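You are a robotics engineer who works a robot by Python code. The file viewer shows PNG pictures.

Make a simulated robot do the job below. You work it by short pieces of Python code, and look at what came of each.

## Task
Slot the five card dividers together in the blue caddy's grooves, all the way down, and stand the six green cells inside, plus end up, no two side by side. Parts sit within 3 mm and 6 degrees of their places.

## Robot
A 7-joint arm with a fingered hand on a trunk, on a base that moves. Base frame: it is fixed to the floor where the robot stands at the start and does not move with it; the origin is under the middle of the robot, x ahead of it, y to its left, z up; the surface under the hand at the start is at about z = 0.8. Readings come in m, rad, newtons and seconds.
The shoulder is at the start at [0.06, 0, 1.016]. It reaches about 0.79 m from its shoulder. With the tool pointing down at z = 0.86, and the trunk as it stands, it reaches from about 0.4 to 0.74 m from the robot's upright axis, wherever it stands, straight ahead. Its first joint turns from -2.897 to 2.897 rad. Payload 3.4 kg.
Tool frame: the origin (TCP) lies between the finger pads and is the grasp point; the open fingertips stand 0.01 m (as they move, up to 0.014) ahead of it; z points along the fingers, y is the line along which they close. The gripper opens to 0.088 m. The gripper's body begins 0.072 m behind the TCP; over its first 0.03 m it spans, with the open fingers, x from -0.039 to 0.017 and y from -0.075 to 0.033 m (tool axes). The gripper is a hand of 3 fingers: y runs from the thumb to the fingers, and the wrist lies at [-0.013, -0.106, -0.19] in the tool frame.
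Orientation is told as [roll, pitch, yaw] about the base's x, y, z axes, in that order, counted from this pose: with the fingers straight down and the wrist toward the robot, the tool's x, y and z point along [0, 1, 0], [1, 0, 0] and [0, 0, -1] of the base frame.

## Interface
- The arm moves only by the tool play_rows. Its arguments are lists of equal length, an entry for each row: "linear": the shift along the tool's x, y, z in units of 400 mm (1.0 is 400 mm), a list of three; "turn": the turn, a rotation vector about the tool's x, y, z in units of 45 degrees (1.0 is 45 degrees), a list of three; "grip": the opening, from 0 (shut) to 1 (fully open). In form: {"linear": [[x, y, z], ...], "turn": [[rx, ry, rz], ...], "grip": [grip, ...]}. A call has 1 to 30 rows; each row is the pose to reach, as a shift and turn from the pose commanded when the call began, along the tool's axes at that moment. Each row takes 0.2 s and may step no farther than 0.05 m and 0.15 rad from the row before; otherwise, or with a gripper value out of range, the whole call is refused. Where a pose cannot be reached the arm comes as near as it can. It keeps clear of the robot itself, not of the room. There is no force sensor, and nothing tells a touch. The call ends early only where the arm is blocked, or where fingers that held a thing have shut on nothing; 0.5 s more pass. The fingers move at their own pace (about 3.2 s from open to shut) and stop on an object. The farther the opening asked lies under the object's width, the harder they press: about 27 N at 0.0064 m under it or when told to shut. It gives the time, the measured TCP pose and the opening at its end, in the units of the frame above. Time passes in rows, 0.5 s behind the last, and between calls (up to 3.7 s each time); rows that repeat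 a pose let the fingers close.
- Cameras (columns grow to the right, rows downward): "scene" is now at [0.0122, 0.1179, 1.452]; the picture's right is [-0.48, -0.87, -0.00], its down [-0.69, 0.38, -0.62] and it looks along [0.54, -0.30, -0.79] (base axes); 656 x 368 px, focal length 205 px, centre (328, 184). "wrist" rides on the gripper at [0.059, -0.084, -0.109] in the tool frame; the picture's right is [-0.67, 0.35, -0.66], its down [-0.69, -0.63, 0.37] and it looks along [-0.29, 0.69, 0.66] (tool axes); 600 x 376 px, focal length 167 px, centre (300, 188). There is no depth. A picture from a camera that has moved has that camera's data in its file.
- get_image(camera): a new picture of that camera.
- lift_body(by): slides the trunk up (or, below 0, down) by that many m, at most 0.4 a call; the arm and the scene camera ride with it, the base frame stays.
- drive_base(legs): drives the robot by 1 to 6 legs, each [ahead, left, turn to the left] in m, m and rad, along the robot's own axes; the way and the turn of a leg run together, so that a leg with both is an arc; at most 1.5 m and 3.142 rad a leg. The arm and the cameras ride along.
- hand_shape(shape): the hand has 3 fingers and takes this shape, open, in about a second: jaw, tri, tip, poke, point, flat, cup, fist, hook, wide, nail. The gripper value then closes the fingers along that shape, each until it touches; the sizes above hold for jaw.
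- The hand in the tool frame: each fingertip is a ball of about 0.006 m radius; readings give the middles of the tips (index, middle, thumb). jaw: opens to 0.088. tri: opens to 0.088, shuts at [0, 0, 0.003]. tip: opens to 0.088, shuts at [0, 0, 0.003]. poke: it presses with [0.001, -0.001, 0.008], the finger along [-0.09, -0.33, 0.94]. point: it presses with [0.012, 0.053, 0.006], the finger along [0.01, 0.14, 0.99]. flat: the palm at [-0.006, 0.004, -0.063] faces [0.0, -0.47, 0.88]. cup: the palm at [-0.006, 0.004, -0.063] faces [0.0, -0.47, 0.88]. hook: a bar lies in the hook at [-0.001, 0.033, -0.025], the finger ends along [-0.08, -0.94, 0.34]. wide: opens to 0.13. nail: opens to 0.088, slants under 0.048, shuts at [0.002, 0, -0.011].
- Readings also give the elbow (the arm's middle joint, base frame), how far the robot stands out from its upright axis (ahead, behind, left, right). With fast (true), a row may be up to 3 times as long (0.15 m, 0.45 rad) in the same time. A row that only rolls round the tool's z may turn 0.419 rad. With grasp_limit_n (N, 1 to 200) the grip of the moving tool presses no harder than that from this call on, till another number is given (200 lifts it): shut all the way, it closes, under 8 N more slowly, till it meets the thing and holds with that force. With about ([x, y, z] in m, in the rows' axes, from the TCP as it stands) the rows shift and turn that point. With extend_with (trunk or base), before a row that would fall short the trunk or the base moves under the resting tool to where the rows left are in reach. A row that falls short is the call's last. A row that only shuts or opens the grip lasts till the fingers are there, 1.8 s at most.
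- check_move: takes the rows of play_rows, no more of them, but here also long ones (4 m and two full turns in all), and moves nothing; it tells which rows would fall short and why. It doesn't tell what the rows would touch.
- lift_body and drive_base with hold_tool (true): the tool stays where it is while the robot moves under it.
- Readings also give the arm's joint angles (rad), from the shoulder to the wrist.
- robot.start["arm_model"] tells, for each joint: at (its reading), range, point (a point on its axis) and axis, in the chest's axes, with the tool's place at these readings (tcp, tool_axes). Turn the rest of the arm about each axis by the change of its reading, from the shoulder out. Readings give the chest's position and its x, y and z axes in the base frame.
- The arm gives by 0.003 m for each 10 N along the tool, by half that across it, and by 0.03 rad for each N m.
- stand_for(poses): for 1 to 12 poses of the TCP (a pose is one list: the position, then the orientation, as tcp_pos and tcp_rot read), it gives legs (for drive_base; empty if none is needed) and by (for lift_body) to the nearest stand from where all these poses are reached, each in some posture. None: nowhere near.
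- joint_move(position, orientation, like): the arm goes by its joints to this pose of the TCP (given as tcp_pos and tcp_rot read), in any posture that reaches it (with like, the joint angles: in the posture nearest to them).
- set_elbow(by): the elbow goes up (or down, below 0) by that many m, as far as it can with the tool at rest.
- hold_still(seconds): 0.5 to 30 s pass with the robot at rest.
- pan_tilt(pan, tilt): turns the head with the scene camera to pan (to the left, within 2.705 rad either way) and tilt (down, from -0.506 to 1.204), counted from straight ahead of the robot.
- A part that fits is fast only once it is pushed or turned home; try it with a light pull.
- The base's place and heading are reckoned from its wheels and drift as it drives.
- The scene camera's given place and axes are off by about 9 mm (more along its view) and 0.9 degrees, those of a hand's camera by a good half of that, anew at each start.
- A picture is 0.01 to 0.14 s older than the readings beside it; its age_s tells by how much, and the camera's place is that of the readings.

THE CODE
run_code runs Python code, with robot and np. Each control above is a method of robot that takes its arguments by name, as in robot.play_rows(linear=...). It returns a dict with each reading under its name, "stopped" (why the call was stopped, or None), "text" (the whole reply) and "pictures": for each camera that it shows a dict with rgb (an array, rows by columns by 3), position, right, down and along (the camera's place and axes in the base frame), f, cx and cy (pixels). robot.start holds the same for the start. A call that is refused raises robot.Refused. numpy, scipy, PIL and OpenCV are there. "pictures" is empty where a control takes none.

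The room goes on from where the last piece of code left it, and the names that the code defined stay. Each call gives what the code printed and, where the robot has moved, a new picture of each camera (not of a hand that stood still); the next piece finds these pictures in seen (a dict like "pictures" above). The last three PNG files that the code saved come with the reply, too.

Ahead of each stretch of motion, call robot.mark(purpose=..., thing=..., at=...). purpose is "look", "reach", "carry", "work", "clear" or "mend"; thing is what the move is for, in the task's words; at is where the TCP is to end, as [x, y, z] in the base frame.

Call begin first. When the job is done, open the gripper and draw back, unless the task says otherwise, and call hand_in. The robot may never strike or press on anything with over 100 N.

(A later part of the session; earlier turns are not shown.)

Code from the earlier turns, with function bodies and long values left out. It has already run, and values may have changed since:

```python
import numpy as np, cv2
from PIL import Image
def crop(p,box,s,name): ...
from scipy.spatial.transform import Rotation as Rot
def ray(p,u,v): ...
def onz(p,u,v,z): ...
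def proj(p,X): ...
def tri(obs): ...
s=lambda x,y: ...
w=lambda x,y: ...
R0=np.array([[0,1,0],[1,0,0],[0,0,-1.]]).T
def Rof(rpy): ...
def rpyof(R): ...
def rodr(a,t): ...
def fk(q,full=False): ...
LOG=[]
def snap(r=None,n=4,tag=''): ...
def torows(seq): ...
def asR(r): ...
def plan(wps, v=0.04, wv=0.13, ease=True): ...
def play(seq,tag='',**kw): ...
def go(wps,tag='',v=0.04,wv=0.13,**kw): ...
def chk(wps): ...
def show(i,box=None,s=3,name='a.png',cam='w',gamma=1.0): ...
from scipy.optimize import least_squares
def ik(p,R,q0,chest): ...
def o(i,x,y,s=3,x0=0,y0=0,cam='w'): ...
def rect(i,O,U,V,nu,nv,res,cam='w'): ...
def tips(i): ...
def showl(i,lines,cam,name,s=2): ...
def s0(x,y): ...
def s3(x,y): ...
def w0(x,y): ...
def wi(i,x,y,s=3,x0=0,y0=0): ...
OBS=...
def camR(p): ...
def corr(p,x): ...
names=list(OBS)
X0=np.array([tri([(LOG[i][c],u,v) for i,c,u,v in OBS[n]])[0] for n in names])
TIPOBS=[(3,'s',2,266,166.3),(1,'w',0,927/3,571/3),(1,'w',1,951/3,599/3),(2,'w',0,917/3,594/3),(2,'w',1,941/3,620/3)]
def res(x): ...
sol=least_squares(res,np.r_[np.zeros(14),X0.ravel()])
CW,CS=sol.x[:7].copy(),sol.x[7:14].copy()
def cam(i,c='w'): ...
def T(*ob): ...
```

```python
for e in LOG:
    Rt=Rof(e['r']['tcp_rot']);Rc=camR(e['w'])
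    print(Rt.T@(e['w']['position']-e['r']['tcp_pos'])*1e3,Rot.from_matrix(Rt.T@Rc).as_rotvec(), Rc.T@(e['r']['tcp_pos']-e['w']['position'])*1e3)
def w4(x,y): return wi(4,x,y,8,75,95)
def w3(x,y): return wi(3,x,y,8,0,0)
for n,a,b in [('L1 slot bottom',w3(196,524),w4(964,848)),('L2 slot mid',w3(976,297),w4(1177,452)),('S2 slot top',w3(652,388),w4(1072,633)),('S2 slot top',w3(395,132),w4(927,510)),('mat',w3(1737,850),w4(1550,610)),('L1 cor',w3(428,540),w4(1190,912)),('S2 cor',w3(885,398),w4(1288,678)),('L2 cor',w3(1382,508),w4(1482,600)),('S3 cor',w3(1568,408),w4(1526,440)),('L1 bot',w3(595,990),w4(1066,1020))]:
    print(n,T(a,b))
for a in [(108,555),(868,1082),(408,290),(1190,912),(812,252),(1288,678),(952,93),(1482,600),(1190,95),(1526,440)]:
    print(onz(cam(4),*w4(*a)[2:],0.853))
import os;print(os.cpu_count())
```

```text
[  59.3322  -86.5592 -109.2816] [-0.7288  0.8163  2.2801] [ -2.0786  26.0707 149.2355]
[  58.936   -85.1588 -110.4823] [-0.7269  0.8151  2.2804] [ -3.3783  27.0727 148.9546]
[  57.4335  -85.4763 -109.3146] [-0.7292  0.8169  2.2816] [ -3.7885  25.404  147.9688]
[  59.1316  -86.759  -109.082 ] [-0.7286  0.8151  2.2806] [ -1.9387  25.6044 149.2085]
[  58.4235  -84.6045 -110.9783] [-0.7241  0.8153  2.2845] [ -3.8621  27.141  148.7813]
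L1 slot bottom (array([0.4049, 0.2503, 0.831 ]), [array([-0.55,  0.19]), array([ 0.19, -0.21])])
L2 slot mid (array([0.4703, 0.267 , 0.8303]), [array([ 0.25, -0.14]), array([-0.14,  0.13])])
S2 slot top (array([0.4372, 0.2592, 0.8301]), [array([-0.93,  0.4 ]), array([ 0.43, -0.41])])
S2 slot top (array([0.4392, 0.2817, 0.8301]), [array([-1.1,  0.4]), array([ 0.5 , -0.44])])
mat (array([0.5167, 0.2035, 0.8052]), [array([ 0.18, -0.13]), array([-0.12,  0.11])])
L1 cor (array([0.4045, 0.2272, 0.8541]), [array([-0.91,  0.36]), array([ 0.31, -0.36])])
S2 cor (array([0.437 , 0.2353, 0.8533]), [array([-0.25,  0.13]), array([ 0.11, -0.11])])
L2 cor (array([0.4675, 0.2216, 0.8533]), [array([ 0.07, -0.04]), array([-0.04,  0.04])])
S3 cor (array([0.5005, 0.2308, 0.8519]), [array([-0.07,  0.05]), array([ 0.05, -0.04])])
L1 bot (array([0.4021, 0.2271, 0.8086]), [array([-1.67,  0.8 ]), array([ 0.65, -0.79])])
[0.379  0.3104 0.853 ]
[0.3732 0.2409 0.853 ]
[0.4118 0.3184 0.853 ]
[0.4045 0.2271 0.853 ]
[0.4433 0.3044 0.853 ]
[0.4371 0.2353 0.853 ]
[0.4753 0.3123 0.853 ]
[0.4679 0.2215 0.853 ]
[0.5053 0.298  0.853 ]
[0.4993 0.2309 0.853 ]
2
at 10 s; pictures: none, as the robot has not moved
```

```python
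code='''
from scipy.ndimage import map_coordinates
import itertools
HE_t=np.array([0.0587,-0.0856,-0.1098]);HE_R=Rot.from_rotvec([-0.7275,0.8157,2.2814]).as_matrix()
def rv(v):
    t=np.linalg.norm(v);return np.eye(3) if t<1e-12 else rodr(np.asarray(v)/t,t)
def toolnom(i):
    e=LOG[i]
    if 'tn' not in e:
        R1=Rof(e['r']['tcp_rot']);R2=camR(e['w'])@HE_R.T
        R=Rot.from_matrix([R1,R2]).mean().as_matrix()
        p2=np.array(e['w']['position'])-R2@HE_t
        e['tn']=((np.array(e['r']['tcp_pos'])+p2)/2,R)
    return e['tn']
def toolpose(V,i):
    p,R=toolnom(i);d=V.get('d%d'%i)
    if d is None: return p,R
    return p+d[:3],rv(d[3:])@R
def campose(V,i):
    p,R=toolpose(V,i);h=V['he']
    return p+R@(HE_t+HE_R@h[:3]),R@HE_R@rv(h[3:])
def pcam(V,Y):
    k=V['K'];x=Y[:,:2]/Y[:,2:3];r2=(x*x).sum(1,keepdims=True)
    return x*(1+k[1]*r2)*166.7*(1+k[0])+[300+k[2],188+k[3]]
def pj(V,i,X):
    c,R=campose(V,i);return pcam(V,(np.atleast_2d(X)-c)@R)
def wray(V,i,u,v):
    c,R=campose(V,i);k=V['K'];xd=(np.array([u,v])-[300+k[2],188+k[3]])/166.7/(1+k[0]);x=xd
    for _ in range(8): x=xd/(1+k[1]*(x@x))
    d=R@np.r_[x,1];return c,d/np.linalg.norm(d)
def wonz(i,u,v,z):
    c,d=wray(V,i,u,v);return c+d*(z-c[2])/d[2]
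def Rz(a): return rodr(np.array([0,0,1.]),a)
def box(V,n,i=None):
    # centre, R, half sizes
    zt=V['zt'][0]
    if n in('cad','mat','tray'):
        v=V[n];return np.array([v[0],v[1],zt+v[5]/2]),Rz(v[2]),v[3:6]/2
    if n=='lug':
        v=V['cad'];l=V['lug'];return np.array([v[0],v[1],zt+l[2]/2]),Rz(v[2]),l/2
    v=V[n];D=V['card'];h=np.array([D[0],D[1] if n[0]=='L' else D[2],D[3]])/2
    if n[2]=='r':
        R=Rz(v[2])@rv([0,v[3],0]);return np.array([v[0],v[1],zt+V['mat'][5]])+R@[0,0,h[2]],R,h
    if n[2]=='h':
        p,Rt=toolpose(V,i);Rt=Rt@R0.T;R=Rt@rv(v[3:]);return p+Rt@v[:3]-R@[0,0,h[2]],R,h
    if n[2]=='c':
        c=V['cad'];Rc=Rz(c[2]);R=Rc@rv(v[3:])@(Rz(np.pi/2) if n[0]=='S' else np.eye(3))
        return np.array([c[0],c[1],zt])+Rc@v[:3]-R@[0,0,h[2]],R,h
def sil_edges(b,c):
    C,R,h=b;l=R.T@(c-C);out=[]
    for a in range(3):
        j,k=[x for x in range(3) if x!=a]
        for sj in(-1,1):
            for sk in(-1,1):
                if (sj*l[j]>h[j])!=(sk*l[k]>h[k]):
                    A=np.zeros(3);A[j]=sj;A[k]=sk;B=A.copy();A[a]=-1;B[a]=1;out.append((A,B))
    return out
def hit(b,c,D):
    C,R,h=b;o=R.T@(c-C);d=D@R;d=np.where(np.abs(d)<1e-12,1e-12,d)
    t1=(-h-o)/d;t2=(h-o)/d;tn=np.minimum(t1,t2).max(1);tf=np.maximum(t1,t2).min(1)
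    return np.where((tn<tf)&(tf>0),tn,np.inf)
def feat(n,a):
    R,G,B=a[...,0],a[...,1],a[...,2]
    if n in('cad','lug'): return B-R
    if n in('mat','tray'): return -(R+G+B)/3
    if n=='cell': return G-(R+B)/2
    return R-B
def iscol(n,a):
    R,G,B=a[...,0],a[...,1],a[...,2]
    if n in('cad','lug'): return (B>1.35*R)&(B>1.2*G)
    if n in('mat','tray'): return (B>G)&(B<1.35*R)&(G<1.12*R)
    if n=='cell': return (G>1.3*R)&(G>1.3*B)
    if n=='table': return (G>=B-2)&(G>R)&(G<1.2*R)&(G>65)&(G<1.25*B)
    return (R>1.45*B)&(R>1.12*G)
def samp(a,uv):
    return np.stack([map_coordinates(a[...,k],[uv[...,1]-.5,uv[...,0]-.5],order=3,mode='nearest') for k in range(3)],-1)
HANDPOLY=np.array([(280,236),(288,222),(294,198),(318,178),(330,162),(365,150),(480,190),(500,170),(600,150),(600,376),(455,376),(450,300),(390,245),(335,268),(300,270),(280,256)],np.float32)
def inhand(uv): return np.array([cv2.pointPolygonTest(HANDPOLY,(float(u),float(v)),False)>=0 for u,v in uv])
def findedge(a,n,uv,nr,rad):
    ss=np.arange(-rad-3,rad+3.01,0.25);prof=samp(a,uv[:,None,:]+ss[None,:,None]*nr[:,None,:]);F=feat(n,prof)
    g=F[:,:-4]-F[:,4:];g[:,:10]=-1e9;g[:,-10:]=-1e9;k=g.argmax(1)+2;off=np.full(len(uv),np.nan)
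    for m in range(len(uv)):
        kk=k[m]
        if kk<=12 or kk>=len(ss)-13: continue
        fi,fo=F[m,kk-8],F[m,kk+8];ci,co=prof[m,kk-8],prof[m,kk+11]
        if fi-fo<14 or not iscol(n,ci) or iscol(n,co): continue
        if n in('cad','lug','mat','tray') and not iscol('table',co): continue
        off[m]=ss[kk-8]+np.trapezoid((F[m,kk-8:kk+9]-fo)/(fi-fo),dx=0.25) if hasattr(np,'trapezoid') else ss[kk-8]+np.trapz((F[m,kk-8:kk+9]-fo)/(fi-fo),dx=0.25)
    return off
def measure(V,i,objs=None,rad=2.5):
    c,Rc=campose(V,i);a=LOG[i]['w']['avg'];allo=SCN[i];B={n:box(V,n,i) for n in allo};out={}
    for n in (objs or allo):
        C,R,h=B[n];Ls=[];Us=[];Ns=[]
        for A,E in sil_edges(B[n],c):
            if n[0] in 'LS' and n[2] in 'rc' and A[2]==E[2]==-1: continue
            ln=np.linalg.norm((E-A)*h)
            if ln<0.008: continue
            m=0.004/ln if n[0] in 'LS' else 0.002/ln
            m0=0.008/ln if (n[0] in 'LS' and A[2]!=E[2]) else m
            t=np.linspace(m0,1-m,200);L=A+t[:,None]*(E-A);X=C+(L*h)@R.T;Y=(X-c)@Rc
            ok=Y[:,2]>0.02
            if ok.sum()<3: continue
            L,X=L[ok],X[ok];uv=pj(V,i,X);s=np.r_[0,np.cumsum(np.linalg.norm(np.diff(uv,axis=0),axis=1))]
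            if s[-1]<4: continue
            tg=np.gradient(uv,axis=0);tg/=np.linalg.norm(tg,axis=1)[:,None];nr=np.c_[tg[:,1],-tg[:,0]]
            ins=pj(V,i,X+0.02*(C-X))-uv;nr*=-np.sign((ins*nr).sum(1))[:,None]
            idx=np.unique(np.searchsorted(s,np.arange(0.5,s[-1],3.0)))
            L,X,uv,nr=L[idx],X[idx],uv[idx],nr[idx]
            ok=(uv[:,0]>5)&(uv[:,0]<595)&(uv[:,1]>5)&(uv[:,1]<371)&~inhand(uv)
            for o2 in allo:
                if o2==n: continue
                b2=B[o2]
                if o2=='cad' and n[0] in 'LS':
                    ok&=~((hit(b2,c,X-c)<0.995)&(X[:,2]<b2[0][2]+b2[2][2]));continue
                for sh in(-0.012,0,0.012):
                    D=(X-c)+sh*((X-c)@Rc)[:,2:3]*(nr@Rc[:,:2].T)
                    if o2=='mat' or (o2=='lug' and sh!=0): continue
                    ok&=hit(b2,c,D)>0.995
            Ls.append(L[ok]);Us.append(uv[ok]);Ns.append(nr[ok])
        if not Ls: continue
        L,uv,nr=np.vstack(Ls),np.vstack(Us),np.vstack(Ns)
        if len(L)==0: continue
        off=findedge(a,n,uv,nr,rad);ok=np.isfinite(off)
        if ok.sum(): out[n]=(L[ok],uv[ok]+off[ok,None]*nr[ok],nr[ok])
    return out
def imgres(V,i,M,split=False):
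    out={};c,Rc=campose(V,i)
    for n,(L,uv,nr) in M.items():
        C,R,h=box(V,n,i);out[n]=((pcam(V,(C+(L*h)@R.T-c)@Rc)-uv)*nr).sum(1)+V['bias'][0 if n in('cad','lug') else 1 if n in('mat','tray') else 2]
    if split: return out
    return np.concatenate(list(out.values())) if out else np.zeros(0)
def solve(V,free,imgs,its=4,sig=0.3,extra=None):
    idx={};n=0
    for k in free: idx[k]=slice(n,n+len(V[k]));n+=len(V[k])
    for it in range(its):
        H=np.zeros((n,n));g=np.zeros(n)
        blocks=[(lambda V,i=i:imgres(V,i,MEAS[i])/sig,[k for k in free if k in('he','K','zt','card','bias','cad','mat','d%d'%i) or k in MEAS[i]],True) for i in imgs]
        for f,ks in (extra or []): blocks.append((f,[k for k in ks if k in free],False))
        for f,ks,rob in blocks:
            r=f(V)
            if len(r)==0 or not ks: continue
            cols=[];J=[]
            for k in ks:
                for j in range(len(V[k])):
                    old=V[k][j];V[k][j]=old+1e-6;J.append((f(V)-r)/1e-6);V[k][j]=old;cols.append(idx[k].start+j)
            J=np.array(J).T;w=1/(1+(r/1.3)**2) if rob else np.ones(len(r))
            H[np.ix_(cols,cols)]+=J.T@(J*w[:,None]);g[cols]+=J.T@(w*r)
        for k in free:
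            m,s=PRI[k];s=np.array(s,float)*np.ones(len(V[k]));ii=np.arange(n)[idx[k]];H[ii,ii]+=1/s**2;g[ii]+=(V[k]-m)/s**2
        dx=-np.linalg.solve(H,g)
        for k in free: V[k]=V[k]+dx[idx[k]]
    sd=np.sqrt(np.diag(np.linalg.inv(H)));return {k:sd[idx[k]] for k in free}
def addp(k,v,s,m=None):
    V[k]=np.array(v,float);PRI[k]=(np.array(v if m is None else m,float),s)
def addimg(i,objs):
    SCN[i]=list(objs);addp('d%d'%i,np.zeros(6),[.0005]*3+[.0015]*3)
def report(imgs):
    for i in imgs: print(i,{n:(len(r),round(float(np.median(r)),2),round(float(1.48*np.median(np.abs(r))),2)) for n,r in imgres(V,i,MEAS[i],True).items()})
def overlay(i,bx=(0,0,400,376),s=3,name='a.png',gamma=0.7,extra=[],objs=None,dots=True):
    a=LOG[i]['w']['avg'][bx[1]:bx[3],bx[0]:bx[2]];a=cv2.resize(a,None,fx=s,fy=s,interpolation=cv2.INTER_CUBIC)
    a=(255*(np.clip(a,0,255)/255)**gamma).astype(np.uint8).copy();c,Rc=campose(V,i)
    P_=lambda uv:np.round(((uv-bx[:2])*s-0.5)*16).astype(np.int32)
    def poly(X,col):
        X=np.array(X);X=X[((X-c)@Rc)[:,2]>0.03]
        if len(X)>1: cv2.polylines(a,[P_(pj(V,i,X))],False,col,1,cv2.LINE_AA,4)
    for n in (SCN[i] if objs is None else objs):
        C,R,h=box(V,n,i)
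        for A,E in sil_edges((C,R,h),c): poly(C+((A+np.linspace(0,1,12)[:,None]*(E-A))*h)@R.T,(255,0,0))
    if dots:
      for n,(L,uv,nr) in MEAS.get(i,{}).items():
        for q in P_(uv): cv2.circle(a,(int(q[0]),int(q[1])),20,(0,255,0),-1,cv2.LINE_AA,4)
    for X in extra: poly(X,(255,255,0))
    Image.fromarray(a).save(name)
'''
open('ba.py','w').write(code);exec(code)
V={};PRI={};SCN={};MEAS={}
addp('he',CW[:6],[.005,.005,.007,.015,.015,.015],np.zeros(6));addp('K',[CW[6],0,0,0],[.02,.01,2,2],np.zeros(4));addp('zt',[0.8055],.02);addp('bias',[0,0,0],.3)
addp('cad',[0.4123,0.0708,-0.088,0.0745,0.098,0.038],[.02,.02,.1,.01,.01,.01]);addp('lug',[0.02,0.14,0.003],[.01,.01,.003])
addp('mat',[0.438,0.269,-0.083,0.17,0.12,0.002],[.02,.02,.1,.01,.01,.002]);addp('tray',[0.394,-0.117,-0.088,0.082,0.122,0.002],[.02,.02,.1,.01,.01,.002])
addp('card',[0.0025,0.092,0.0695,0.046],[.001,.01,.01,.01])
for n,x,y in [('S1r',.3761,.2757),('L1r',.4082,.2727),('S2r',.4402,.2699),('L2r',.4716,.2669),('S3r',.5025,.2644)]: addp(n,[x,y,-.083,0],[.02,.02,.1,.05])
for i in range(5): addimg(i,['cad','lug','mat','tray','S1r','L1r','S2r','L2r','S3r'])
for i,nm in zip((1,3,4),'abc'): overlay(i,name=nm+'.png')
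```

```text
at 10 s; pictures: a.png, b.png, c.png
```

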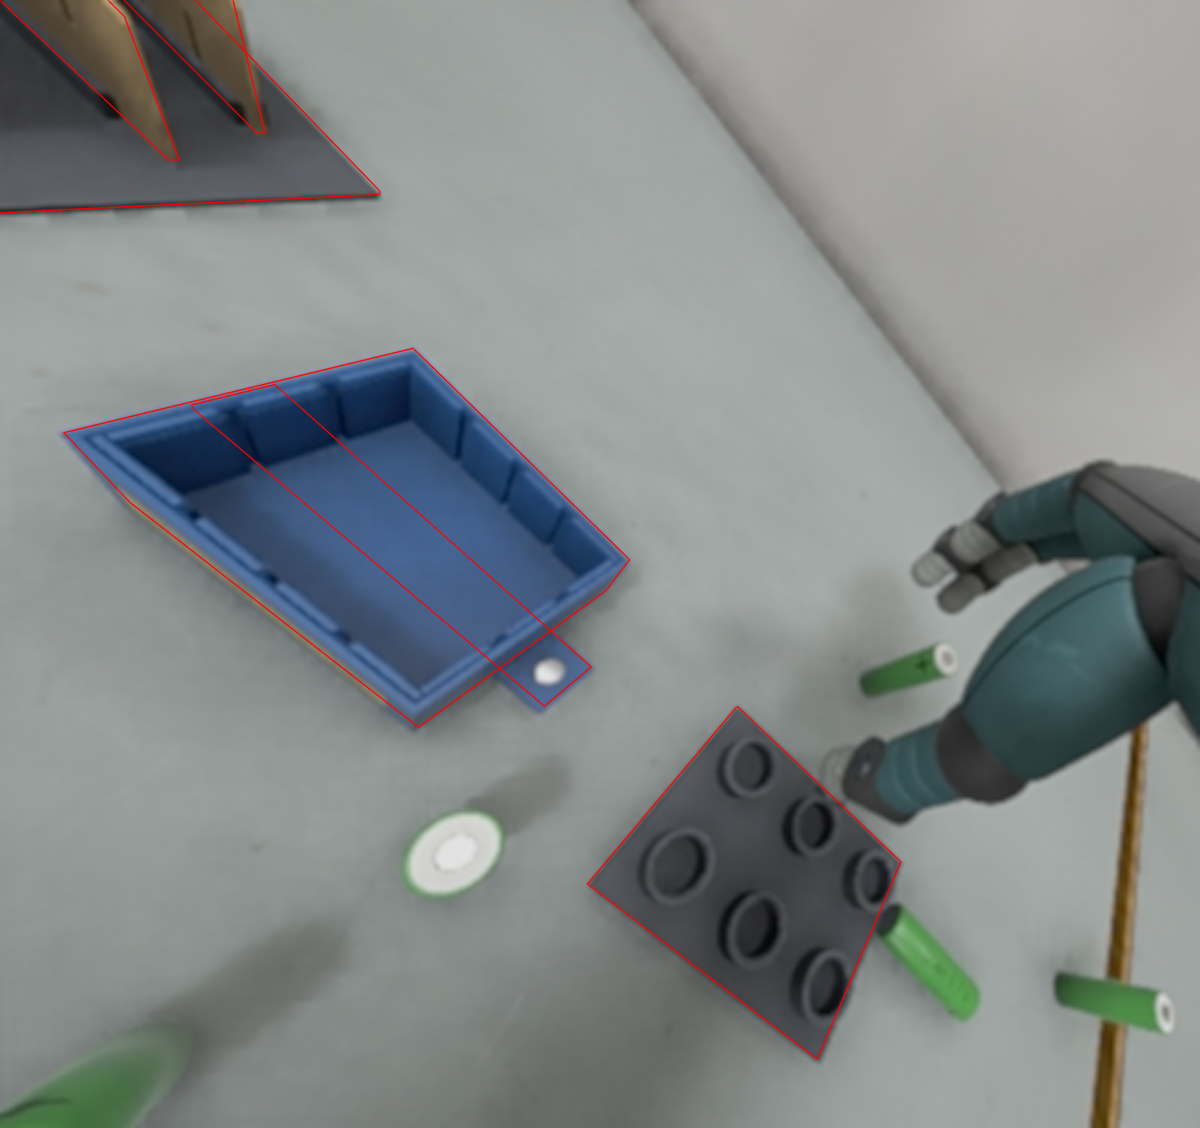

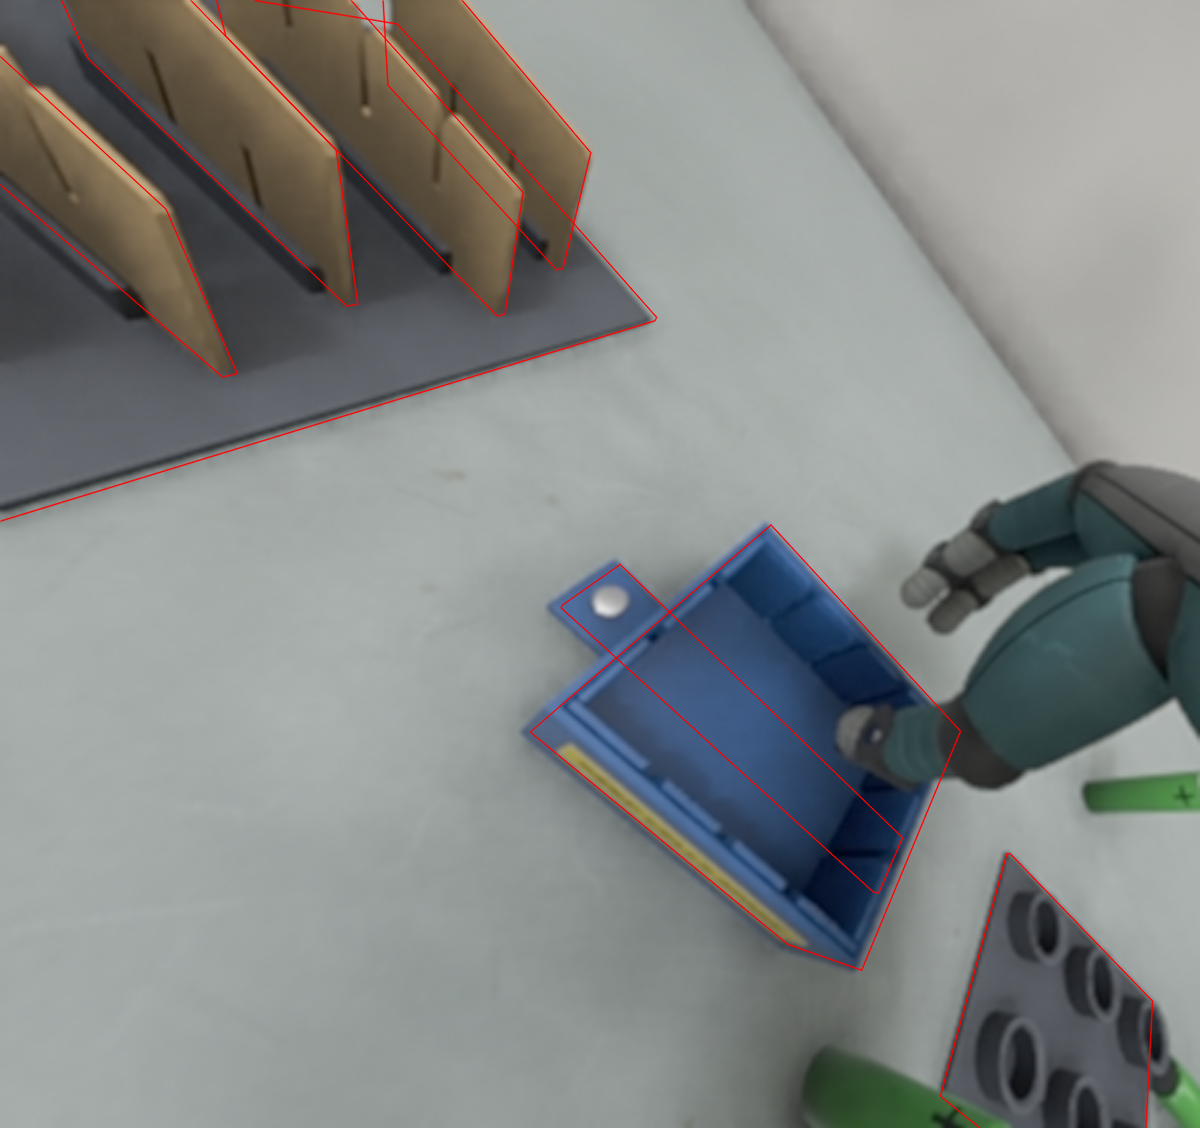

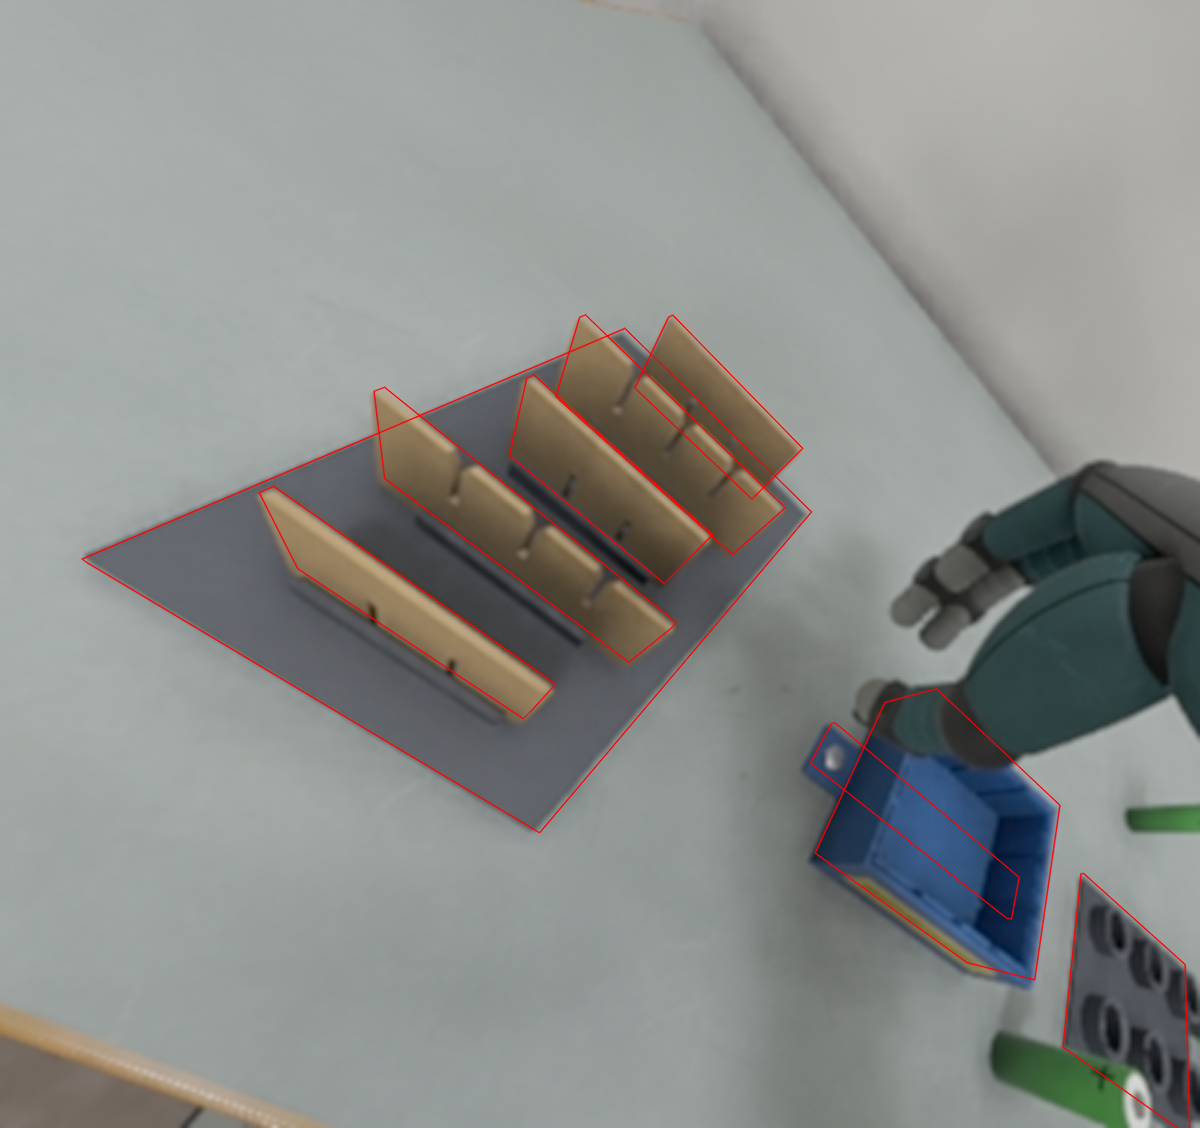

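```python
from scipy.ndimage import spline_filter
_SP={}
def samp(a,uv):
    k=id(a)
    if k not in _SP: _SP[k]=(a,[spline_filter(a[...,c].astype(float),3,mode='nearest') for c in range(3)])
    return np.stack([map_coordinates(s_,[uv[...,1]-.5,uv[...,0]-.5],order=3,mode='nearest',prefilter=False) for s_ in _SP[k][1]],-1)
TIPS=[(1,0,927/3,571/3),(1,1,951/3,599/3),(2,0,917/3,594/3),(2,1,941/3,620/3)]
def tipres(V):
    h=V['he'];c=HE_t+HE_R@h[:3];R=HE_R@rv(h[3:])
    return np.concatenate([(pcam(V,((np.array(LOG[i]['r']['fingertips'][k])-c)@R)[None])[0]-[u,v])/0.8 for i,k,u,v in TIPS])
for rad in (3.5,3,2,1.5):
    for i in range(5): MEAS[i]=measure(V,i,rad=rad)
    sd=solve(V,list(V),range(5),sig=0.3 if rad<3 else 1,extra=[(tipres,['he','K'])])
report(range(5))
for k in V: print(k,np.round(V[k]*1e3,2),np.round(sd[k]*1e3,2))
print(tipres(V))
overlay(4,(20,90,400,376),4,'a.png');overlay(3,(0,0,400,376),4,'b.png')
def tipsheet(ids,name,bx=(260,165,340,295),s=6):
    ims=[]
    for i in ids:
        p,R=toolpose(V,i);c,Rc=campose(V,i);ex=[]
        for t in LOG[i]['r']['fingertips']:
            X=p+R@t;d=(X-c)/np.linalg.norm(X-c);u=np.cross(d,[0,0,1]);u/=np.linalg.norm(u);v=np.cross(d,u);th=np.linspace(0,2*np.pi,30)[:,None]
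            ex.append(X+0.006*(np.cos(th)*u+np.sin(th)*v))
        overlay(i,bx,s,'tmp.jpg.bmp',extra=ex,objs=[],dots=False);ims.append(np.array(Image.open('tmp.jpg.bmp')))
    Image.fromarray(np.hstack(ims)).save(name)
tipsheet([0,1,3,4],'c.png')
```

```text
0 {'cad': (56, 0.07, 0.25), 'lug': (15, -0.04, 0.25), 'mat': (20, 0.03, 0.14), 'tray': (87, 0.05, 0.12)}
1 {'cad': (88, 0.05, 0.11), 'lug': (18, -0.19, 0.28), 'mat': (58, 0.03, 0.12), 'tray': (95, -0.01, 0.11), 'L2r': (14, -0.0, 0.13), 'S3r': (12, 0.05, 0.15)}
2 {'cad': (71, -0.08, 0.15), 'lug': (22, 0.05, 0.1), 'mat': (86, -0.01, 0.1), 'tray': (51, -0.05, 0.15), 'L1r': (31, 0.03, 0.08), 'S2r': (27, 0.03, 0.11), 'L2r': (12, 0.03, 0.13), 'S3r': (31, -0.03, 0.14)}
3 {'cad': (69, 0.01, 0.14), 'lug': (22, 0.04, 0.1), 'mat': (85, -0.01, 0.1), 'tray': (50, 0.01, 0.14), 'L1r': (31, 0.04, 0.11), 'S2r': (26, 0.03, 0.09), 'L2r': (11, 0.05, 0.13), 'S3r': (31, -0.02, 0.18)}
4 {'cad': (30, 0.01, 0.19), 'lug': (7, 0.19, 0.29), 'mat': (157, 0.01, 0.1), 'tray': (33, -0.03, 0.21), 'S1r': (47, 0.02, 0.09), 'L1r': (46, -0.04, 0.17), 'S2r': (15, -0.18, 0.26), 'L2r': (25, 0.01, 0.18), 'S3r': (29, 0.16, 0.33)}
he [ -2.77   0.02  -5.94  10.66 -10.59 -10.56] [0.58 0.78 4.34 2.63 1.99 1.59]
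K [  2.02  -0.56 478.23 102.54] [  2.62   0.5  475.09 637.12]
zt [804.23] [2.8]
bias [-385.18  -49.95 -117.78] [104.31 105.34 192.28]
cad [411.68  71.   -72.86  76.84  99.35  38.98] [2.92 1.7  2.31 0.28 0.27 0.2 ]
lug [ 23.38 142.82   3.76] [0.27 0.36 0.38]
mat [435.75 269.32 -73.47 168.96 118.88   4.49] [2.87 1.8  2.44 0.63 0.37 0.52]
tray [ 397.87 -118.52  -73.34   84.22  124.4     1.81] [3.04 1.67 2.36 0.39 0.41 0.34]
card [ 2.41 92.1  69.65 48.37] [0.17 0.53 0.51 0.47]
S1r [372.22 273.9  -69.74  -3.26] [2.88 1.86 2.92 5.52]
L1r [403.95 271.51 -70.15  -1.68] [2.87 1.83 2.76 3.11]
S2r [436.21 269.37 -67.9   -8.09] [2.87 1.81 3.41 3.73]
L2r [467.82 266.95 -65.61  -0.73] [2.87 1.79 3.63 4.65]
S3r [501.22 265.1  -81.91 -29.26] [2.87 1.78 3.89 5.13]
d0 [-0.62 -0.34  0.02 -1.05  0.86  0.24] [0.46 0.45 0.46 1.13 1.3  1.02]
d1 [ 1.08  0.75 -0.24 -1.11  0.28 -0.46] [0.3  0.27 0.28 0.88 1.09 0.78]
d2 [-0.43  0.3   0.09  0.84  0.54  1.09] [0.27 0.26 0.27 0.82 0.96 0.76]
d3 [ 0.29 -0.65  0.29  1.59 -0.2   0.41] [0.27 0.26 0.27 0.82 0.96 0.77]
d4 [-0.31 -0.06 -0.15 -0.37 -1.41 -1.08] [0.39 0.38 0.33 1.   1.11 0.95]
[ 0.8186 -0.4242  0.8645 -0.1574 -1.6941 -0.3263 -0.0628  0.8857]
at 10 s; pictures: a.png, b.png, c.png
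```

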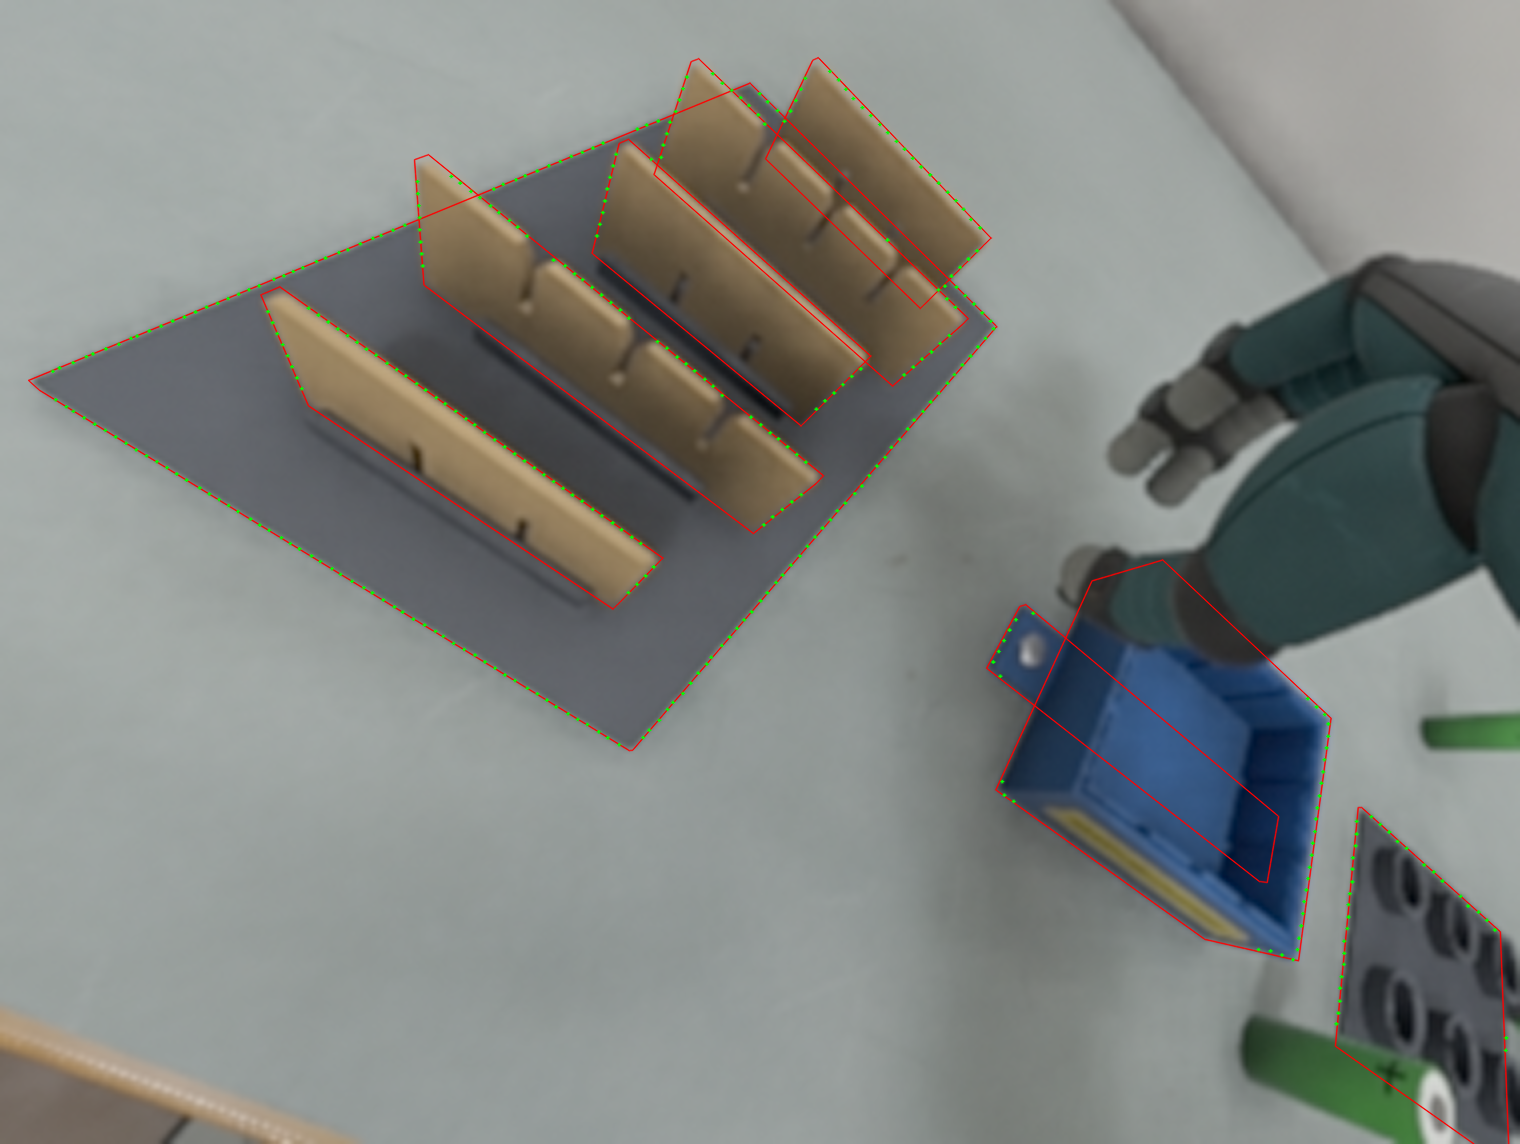

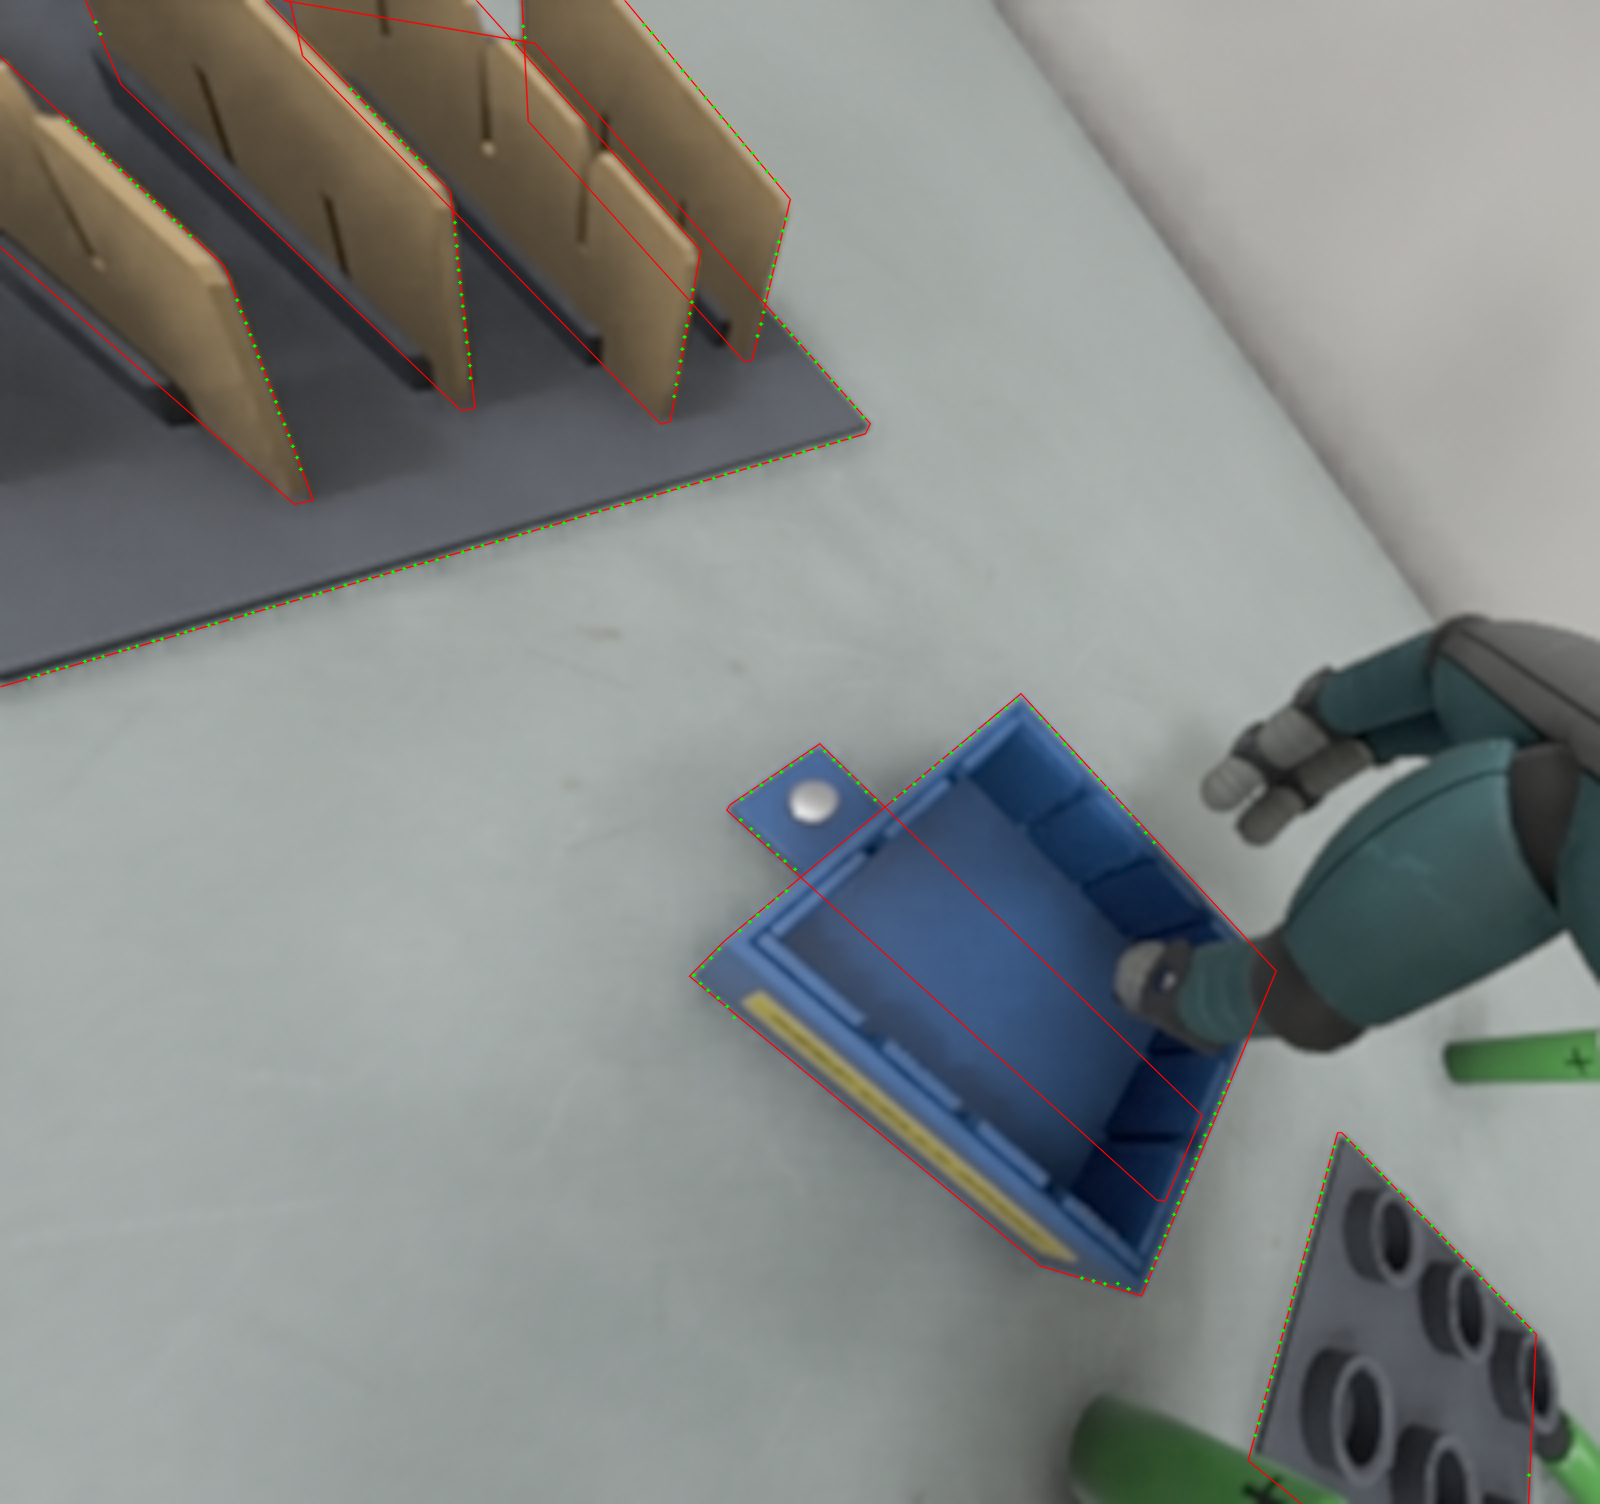

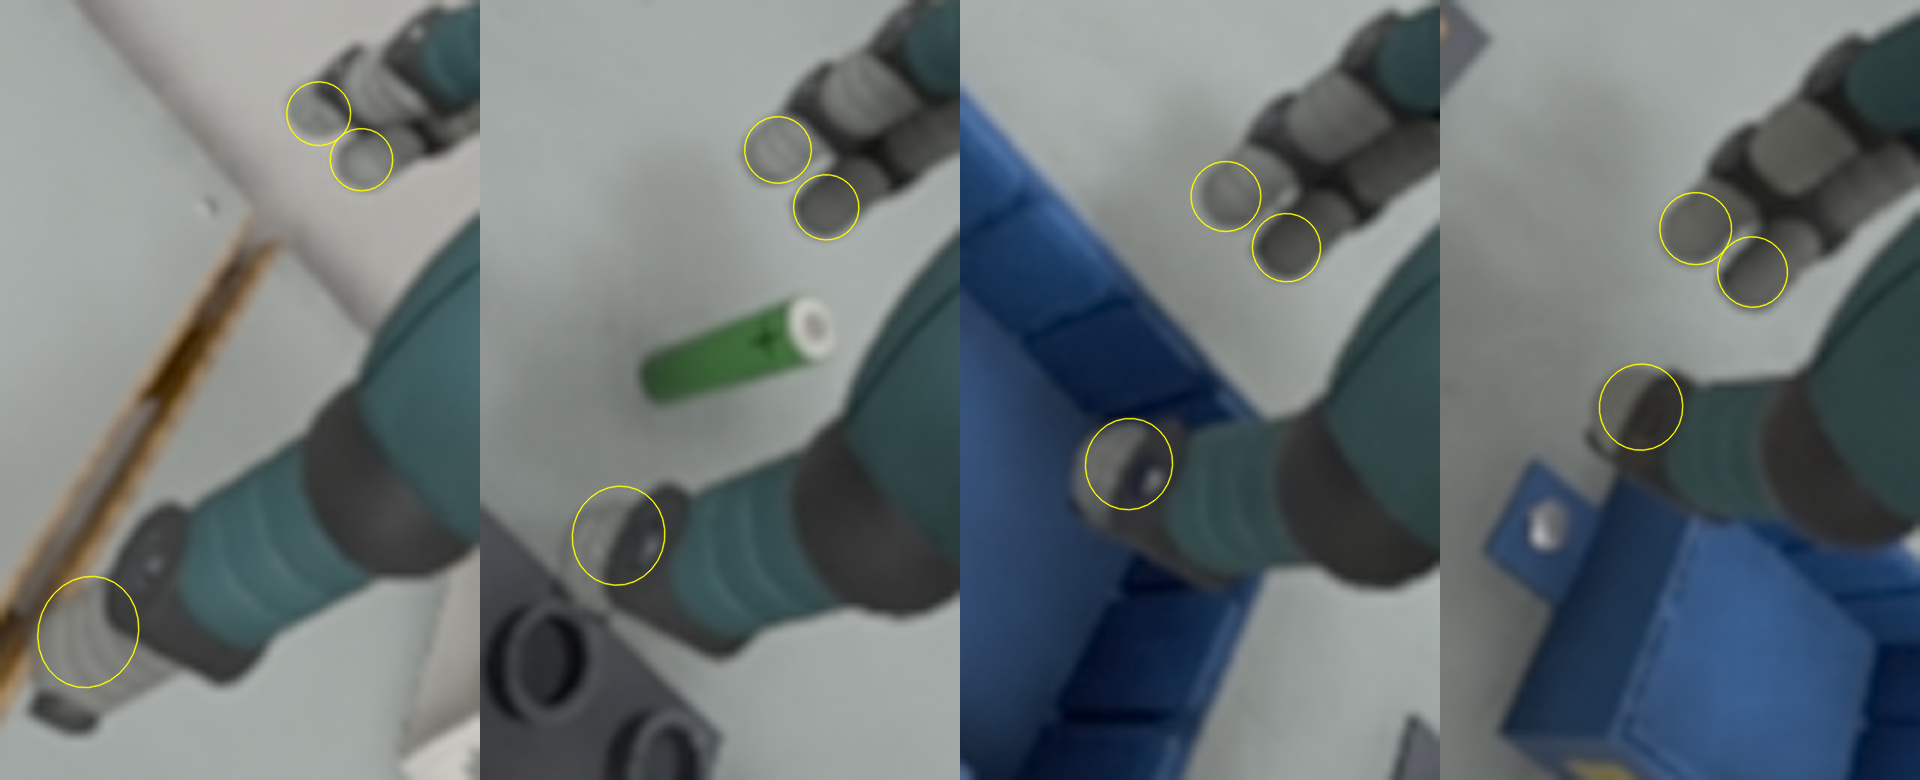

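```python
PRI['K']=(np.zeros(4),[.0005,.0002,.5,.5])
ims=[]
for i in (0,1,3,4):
    show(i,(255,145,405,295),6,'tmp.bmp',gamma=0.6);ims.append(np.array(Image.open('tmp.bmp')))
Image.fromarray(np.hstack(ims[:2])).save('a.png');Image.fromarray(np.hstack(ims[2:])).save('b.png')
ims=[]
for i,b in ((0,(340,65,400,130)),(4,(175,140,235,205))):
    show(i,b,14,'tmp.bmp',cam='s',gamma=0.7);ims.append(np.array(Image.open('tmp.bmp')))
Image.fromarray(np.hstack(ims)).save('c.png')
```

```text
at 10 s; pictures: a.png, b.png, c.png
```

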